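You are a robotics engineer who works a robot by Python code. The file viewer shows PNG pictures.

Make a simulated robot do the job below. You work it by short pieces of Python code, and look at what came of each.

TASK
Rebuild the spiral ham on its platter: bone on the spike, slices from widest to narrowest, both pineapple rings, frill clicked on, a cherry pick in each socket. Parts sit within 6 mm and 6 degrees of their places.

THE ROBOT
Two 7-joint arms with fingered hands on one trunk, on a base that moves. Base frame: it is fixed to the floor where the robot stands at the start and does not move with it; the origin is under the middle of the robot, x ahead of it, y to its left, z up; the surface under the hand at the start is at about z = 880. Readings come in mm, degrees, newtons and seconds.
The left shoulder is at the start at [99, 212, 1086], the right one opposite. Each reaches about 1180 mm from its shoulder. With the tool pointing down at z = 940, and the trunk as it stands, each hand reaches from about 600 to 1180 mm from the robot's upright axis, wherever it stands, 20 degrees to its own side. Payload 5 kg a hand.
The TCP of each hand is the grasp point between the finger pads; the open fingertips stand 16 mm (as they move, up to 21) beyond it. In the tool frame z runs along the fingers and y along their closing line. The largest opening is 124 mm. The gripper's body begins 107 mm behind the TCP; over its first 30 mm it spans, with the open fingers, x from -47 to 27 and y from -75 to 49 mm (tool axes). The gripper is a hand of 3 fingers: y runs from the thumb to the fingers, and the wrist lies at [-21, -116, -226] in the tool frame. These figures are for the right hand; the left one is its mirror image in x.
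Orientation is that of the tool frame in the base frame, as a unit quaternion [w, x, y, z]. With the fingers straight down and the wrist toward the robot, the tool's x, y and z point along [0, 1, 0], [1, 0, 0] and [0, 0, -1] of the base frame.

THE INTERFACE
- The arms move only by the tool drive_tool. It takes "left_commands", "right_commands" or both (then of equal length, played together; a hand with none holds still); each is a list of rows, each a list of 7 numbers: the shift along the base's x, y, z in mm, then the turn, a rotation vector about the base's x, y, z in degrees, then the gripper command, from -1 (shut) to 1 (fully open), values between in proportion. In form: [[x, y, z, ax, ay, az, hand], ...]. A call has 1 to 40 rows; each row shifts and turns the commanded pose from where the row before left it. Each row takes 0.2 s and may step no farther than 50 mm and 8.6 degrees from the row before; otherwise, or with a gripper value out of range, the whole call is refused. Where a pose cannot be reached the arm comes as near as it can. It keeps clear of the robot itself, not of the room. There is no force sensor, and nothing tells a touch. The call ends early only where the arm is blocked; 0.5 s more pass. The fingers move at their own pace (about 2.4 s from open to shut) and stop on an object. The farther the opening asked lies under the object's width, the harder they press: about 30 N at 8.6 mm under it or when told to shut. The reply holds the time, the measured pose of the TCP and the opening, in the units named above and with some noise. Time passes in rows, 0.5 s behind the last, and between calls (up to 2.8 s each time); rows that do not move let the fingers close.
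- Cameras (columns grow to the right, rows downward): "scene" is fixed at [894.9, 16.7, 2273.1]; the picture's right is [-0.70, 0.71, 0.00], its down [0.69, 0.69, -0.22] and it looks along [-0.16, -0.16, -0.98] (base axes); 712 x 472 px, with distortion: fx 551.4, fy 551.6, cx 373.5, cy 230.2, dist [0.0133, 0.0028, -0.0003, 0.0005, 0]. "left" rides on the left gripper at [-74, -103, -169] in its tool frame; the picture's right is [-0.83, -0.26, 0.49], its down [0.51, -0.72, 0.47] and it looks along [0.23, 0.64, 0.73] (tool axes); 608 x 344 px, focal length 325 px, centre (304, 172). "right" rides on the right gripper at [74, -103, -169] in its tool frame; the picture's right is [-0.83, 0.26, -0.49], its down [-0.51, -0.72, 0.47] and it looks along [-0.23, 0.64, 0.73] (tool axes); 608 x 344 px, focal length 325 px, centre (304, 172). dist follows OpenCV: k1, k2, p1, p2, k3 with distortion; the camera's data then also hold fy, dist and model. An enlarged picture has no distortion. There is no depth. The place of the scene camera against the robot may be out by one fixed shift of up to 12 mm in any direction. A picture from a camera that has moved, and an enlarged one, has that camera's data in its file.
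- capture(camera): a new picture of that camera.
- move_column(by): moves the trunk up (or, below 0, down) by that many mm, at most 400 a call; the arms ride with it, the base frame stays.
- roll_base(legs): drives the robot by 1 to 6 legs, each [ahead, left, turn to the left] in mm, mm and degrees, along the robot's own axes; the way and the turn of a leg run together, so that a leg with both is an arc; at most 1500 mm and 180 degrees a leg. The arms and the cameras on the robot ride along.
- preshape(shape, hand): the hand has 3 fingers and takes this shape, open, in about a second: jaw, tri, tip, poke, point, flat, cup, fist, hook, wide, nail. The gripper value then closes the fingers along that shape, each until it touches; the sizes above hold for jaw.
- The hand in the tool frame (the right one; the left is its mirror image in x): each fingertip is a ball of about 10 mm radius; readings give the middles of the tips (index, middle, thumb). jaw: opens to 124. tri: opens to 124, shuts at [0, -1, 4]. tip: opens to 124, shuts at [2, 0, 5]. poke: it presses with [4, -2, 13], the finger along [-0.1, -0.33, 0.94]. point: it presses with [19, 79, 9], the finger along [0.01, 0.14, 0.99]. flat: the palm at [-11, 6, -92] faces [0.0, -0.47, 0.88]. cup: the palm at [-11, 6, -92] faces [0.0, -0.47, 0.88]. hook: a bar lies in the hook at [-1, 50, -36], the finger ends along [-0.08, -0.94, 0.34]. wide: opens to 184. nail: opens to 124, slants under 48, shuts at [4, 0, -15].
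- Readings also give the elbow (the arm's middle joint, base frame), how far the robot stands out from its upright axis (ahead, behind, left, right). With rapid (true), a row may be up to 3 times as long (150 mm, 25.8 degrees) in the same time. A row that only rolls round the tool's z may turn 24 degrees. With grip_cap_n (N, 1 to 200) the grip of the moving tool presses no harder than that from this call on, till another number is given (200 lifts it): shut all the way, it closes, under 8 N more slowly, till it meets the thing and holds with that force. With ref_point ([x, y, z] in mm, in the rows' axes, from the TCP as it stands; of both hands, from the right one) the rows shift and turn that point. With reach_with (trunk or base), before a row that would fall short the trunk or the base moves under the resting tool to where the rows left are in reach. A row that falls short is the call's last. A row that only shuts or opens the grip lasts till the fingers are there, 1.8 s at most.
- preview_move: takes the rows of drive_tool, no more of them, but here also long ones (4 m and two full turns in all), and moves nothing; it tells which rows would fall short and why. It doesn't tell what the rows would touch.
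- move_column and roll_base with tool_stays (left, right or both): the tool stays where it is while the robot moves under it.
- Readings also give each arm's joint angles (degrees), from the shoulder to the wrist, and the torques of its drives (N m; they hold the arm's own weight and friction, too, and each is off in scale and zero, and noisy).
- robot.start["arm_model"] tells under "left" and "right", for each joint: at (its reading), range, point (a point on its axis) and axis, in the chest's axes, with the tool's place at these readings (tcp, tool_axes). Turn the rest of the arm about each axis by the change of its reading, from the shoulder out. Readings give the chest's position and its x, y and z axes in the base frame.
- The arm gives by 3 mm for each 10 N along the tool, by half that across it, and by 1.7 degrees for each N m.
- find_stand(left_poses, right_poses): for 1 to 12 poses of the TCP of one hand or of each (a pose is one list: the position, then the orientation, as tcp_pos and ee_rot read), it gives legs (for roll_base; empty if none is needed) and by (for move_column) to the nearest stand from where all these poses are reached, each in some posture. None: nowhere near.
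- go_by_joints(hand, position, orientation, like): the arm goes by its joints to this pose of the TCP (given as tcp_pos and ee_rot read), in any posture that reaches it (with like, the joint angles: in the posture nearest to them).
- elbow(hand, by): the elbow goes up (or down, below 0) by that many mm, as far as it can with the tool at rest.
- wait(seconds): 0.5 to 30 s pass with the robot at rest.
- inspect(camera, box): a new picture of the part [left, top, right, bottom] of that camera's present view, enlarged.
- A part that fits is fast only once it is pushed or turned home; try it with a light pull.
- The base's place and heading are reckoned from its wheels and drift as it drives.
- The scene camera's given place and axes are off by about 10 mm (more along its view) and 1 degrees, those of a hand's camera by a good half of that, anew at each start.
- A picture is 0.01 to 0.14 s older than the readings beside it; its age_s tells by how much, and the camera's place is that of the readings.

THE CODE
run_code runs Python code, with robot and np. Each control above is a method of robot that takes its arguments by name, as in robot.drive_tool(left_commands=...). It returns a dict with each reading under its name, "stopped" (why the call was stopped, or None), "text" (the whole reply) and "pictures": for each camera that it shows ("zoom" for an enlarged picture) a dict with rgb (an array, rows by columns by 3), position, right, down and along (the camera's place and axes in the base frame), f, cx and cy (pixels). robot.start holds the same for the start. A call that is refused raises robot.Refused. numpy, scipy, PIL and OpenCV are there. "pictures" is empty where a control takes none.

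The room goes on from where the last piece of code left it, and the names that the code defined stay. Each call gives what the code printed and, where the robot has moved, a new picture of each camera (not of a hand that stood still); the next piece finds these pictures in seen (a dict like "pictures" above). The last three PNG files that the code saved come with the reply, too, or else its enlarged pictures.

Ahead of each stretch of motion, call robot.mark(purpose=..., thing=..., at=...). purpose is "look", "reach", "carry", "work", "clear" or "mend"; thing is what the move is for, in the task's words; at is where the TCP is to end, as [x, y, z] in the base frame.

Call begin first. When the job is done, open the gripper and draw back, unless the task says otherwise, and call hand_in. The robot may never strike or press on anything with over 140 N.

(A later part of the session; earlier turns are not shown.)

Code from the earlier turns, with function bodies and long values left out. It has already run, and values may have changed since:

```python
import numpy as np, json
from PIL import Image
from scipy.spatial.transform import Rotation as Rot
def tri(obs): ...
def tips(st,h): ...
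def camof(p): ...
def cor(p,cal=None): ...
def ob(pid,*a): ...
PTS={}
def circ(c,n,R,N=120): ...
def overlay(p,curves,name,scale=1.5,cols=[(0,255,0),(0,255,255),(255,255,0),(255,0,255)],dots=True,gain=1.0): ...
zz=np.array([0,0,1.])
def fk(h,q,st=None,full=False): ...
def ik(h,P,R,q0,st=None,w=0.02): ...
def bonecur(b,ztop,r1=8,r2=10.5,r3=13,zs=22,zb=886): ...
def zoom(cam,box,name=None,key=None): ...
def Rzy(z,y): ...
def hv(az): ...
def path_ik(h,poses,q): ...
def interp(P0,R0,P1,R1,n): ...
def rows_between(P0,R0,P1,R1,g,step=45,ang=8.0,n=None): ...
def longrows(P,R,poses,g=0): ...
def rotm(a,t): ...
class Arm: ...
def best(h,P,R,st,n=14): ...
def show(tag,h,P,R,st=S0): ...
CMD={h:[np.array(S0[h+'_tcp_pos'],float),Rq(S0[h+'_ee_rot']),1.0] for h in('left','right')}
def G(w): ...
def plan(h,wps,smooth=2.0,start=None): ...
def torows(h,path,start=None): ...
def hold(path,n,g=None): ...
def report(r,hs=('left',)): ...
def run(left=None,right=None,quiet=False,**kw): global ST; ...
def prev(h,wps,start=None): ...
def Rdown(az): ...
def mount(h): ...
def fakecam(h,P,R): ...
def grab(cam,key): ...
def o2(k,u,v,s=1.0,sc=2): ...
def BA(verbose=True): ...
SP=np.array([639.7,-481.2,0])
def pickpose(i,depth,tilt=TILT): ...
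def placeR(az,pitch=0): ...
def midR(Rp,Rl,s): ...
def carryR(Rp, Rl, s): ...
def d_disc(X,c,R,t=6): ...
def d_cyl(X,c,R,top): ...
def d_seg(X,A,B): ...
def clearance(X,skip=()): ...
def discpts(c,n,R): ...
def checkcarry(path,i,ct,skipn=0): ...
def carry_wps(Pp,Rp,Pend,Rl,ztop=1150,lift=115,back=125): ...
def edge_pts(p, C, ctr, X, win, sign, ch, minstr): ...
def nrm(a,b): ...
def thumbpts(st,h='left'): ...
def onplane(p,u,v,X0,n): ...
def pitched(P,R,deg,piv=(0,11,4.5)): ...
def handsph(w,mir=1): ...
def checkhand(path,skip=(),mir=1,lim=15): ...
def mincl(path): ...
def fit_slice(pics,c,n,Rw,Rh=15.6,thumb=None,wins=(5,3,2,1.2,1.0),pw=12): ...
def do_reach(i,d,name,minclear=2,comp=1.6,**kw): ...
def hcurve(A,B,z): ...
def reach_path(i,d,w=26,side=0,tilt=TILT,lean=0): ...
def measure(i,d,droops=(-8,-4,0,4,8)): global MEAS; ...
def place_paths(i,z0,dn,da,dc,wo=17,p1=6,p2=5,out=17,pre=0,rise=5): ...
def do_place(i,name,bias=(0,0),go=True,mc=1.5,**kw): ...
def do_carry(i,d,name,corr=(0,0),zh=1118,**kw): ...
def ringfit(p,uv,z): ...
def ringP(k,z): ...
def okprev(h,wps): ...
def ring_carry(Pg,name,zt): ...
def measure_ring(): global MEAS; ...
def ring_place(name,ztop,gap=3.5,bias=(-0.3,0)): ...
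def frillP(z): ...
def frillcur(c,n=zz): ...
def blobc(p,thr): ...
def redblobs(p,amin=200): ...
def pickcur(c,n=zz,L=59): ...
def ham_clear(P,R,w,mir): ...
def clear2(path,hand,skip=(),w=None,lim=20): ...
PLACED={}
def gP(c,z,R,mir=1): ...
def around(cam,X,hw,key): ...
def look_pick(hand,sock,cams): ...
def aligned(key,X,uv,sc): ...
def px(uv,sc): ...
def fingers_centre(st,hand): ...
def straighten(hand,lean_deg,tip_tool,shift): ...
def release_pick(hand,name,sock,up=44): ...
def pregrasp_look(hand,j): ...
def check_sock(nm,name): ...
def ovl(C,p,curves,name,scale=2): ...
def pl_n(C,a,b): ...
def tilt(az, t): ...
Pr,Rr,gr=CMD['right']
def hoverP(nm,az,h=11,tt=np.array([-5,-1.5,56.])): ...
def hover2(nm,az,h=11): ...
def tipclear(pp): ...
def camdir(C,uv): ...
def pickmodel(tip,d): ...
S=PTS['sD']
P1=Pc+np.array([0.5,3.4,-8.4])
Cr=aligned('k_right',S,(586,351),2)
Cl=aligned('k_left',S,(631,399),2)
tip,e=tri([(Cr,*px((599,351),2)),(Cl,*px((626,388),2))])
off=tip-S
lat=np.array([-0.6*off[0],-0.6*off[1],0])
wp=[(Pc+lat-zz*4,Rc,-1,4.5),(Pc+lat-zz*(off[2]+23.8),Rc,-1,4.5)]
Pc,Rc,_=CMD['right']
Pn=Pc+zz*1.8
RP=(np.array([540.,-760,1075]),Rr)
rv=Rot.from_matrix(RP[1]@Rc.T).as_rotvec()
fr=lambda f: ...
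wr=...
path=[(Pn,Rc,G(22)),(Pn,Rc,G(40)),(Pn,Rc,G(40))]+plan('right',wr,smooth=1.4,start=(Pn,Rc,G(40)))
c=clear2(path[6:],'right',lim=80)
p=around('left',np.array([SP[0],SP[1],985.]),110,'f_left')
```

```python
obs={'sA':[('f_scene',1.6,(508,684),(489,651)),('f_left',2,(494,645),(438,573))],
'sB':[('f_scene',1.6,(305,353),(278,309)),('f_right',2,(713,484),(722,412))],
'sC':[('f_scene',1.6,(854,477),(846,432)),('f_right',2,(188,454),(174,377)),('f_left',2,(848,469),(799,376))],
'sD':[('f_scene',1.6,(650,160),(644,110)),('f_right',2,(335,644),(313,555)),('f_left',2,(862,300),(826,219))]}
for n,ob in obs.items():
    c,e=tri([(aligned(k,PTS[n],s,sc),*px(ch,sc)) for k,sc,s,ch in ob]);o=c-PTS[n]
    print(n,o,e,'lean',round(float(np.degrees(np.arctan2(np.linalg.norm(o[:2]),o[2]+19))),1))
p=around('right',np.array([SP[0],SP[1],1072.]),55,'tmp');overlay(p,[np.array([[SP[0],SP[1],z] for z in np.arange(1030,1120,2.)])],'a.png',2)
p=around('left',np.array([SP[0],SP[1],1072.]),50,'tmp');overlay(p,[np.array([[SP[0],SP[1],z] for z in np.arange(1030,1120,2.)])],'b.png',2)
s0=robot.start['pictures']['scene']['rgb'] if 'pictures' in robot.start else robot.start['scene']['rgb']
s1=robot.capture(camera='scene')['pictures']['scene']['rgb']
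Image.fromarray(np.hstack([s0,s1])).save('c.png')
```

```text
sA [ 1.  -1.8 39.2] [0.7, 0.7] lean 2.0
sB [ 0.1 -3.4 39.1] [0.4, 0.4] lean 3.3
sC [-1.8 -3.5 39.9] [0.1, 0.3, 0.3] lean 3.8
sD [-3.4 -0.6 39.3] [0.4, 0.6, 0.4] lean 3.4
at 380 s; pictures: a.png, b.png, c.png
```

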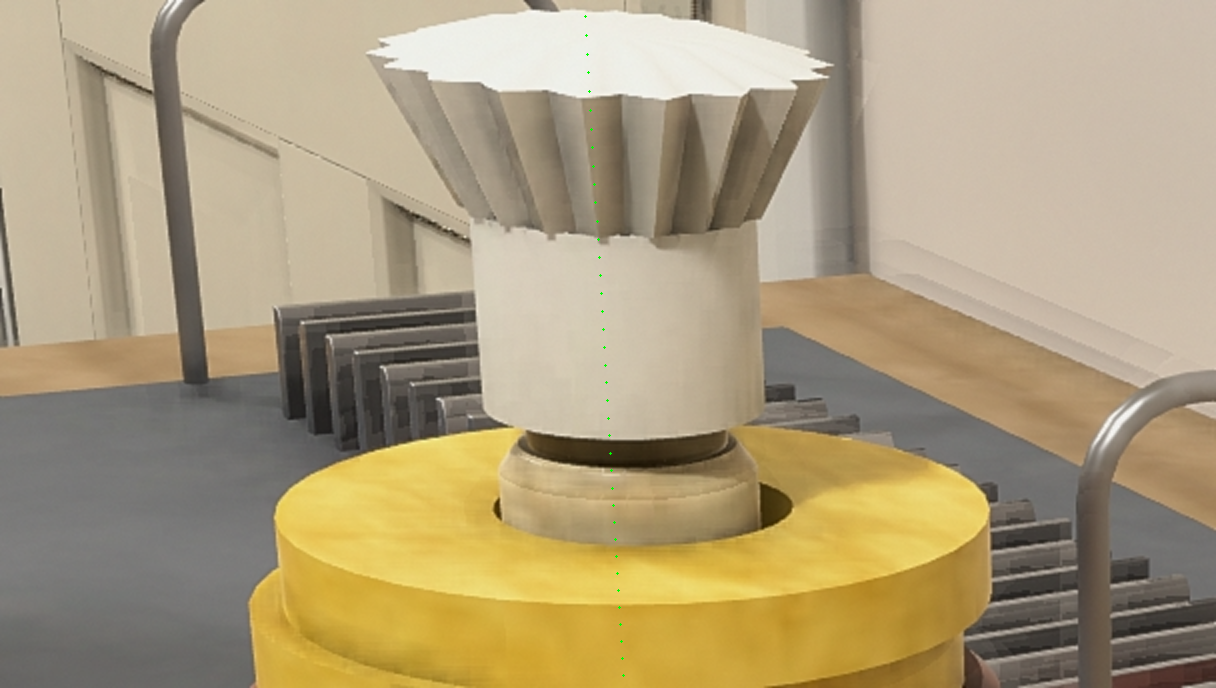

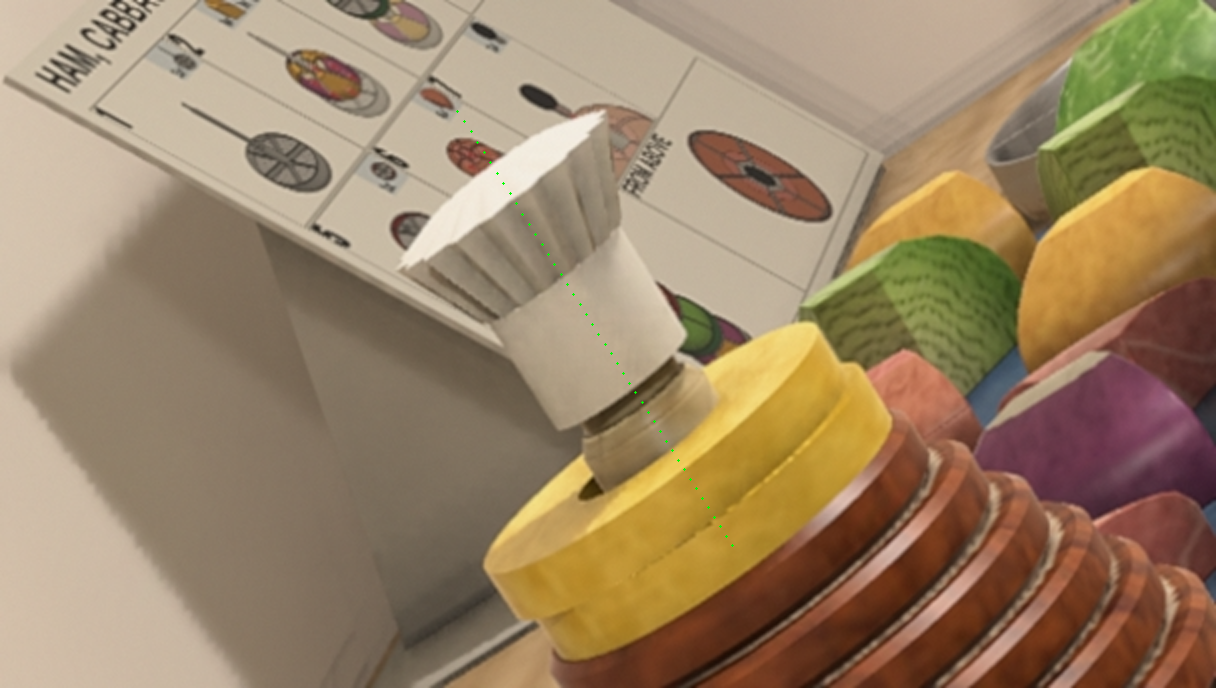

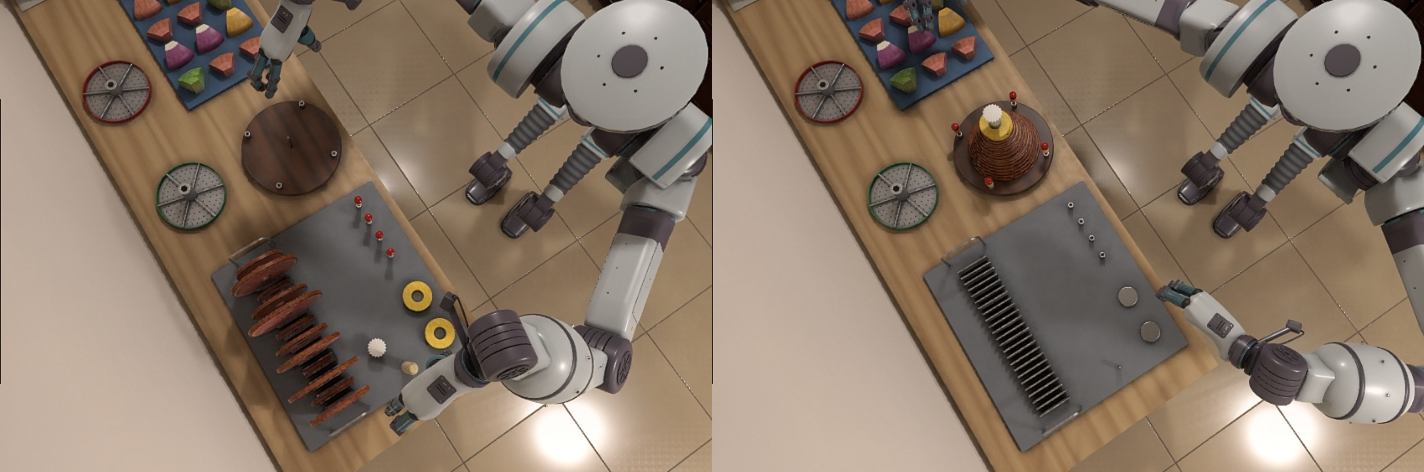

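Request:
hand_in()

```text
Handed in.
```

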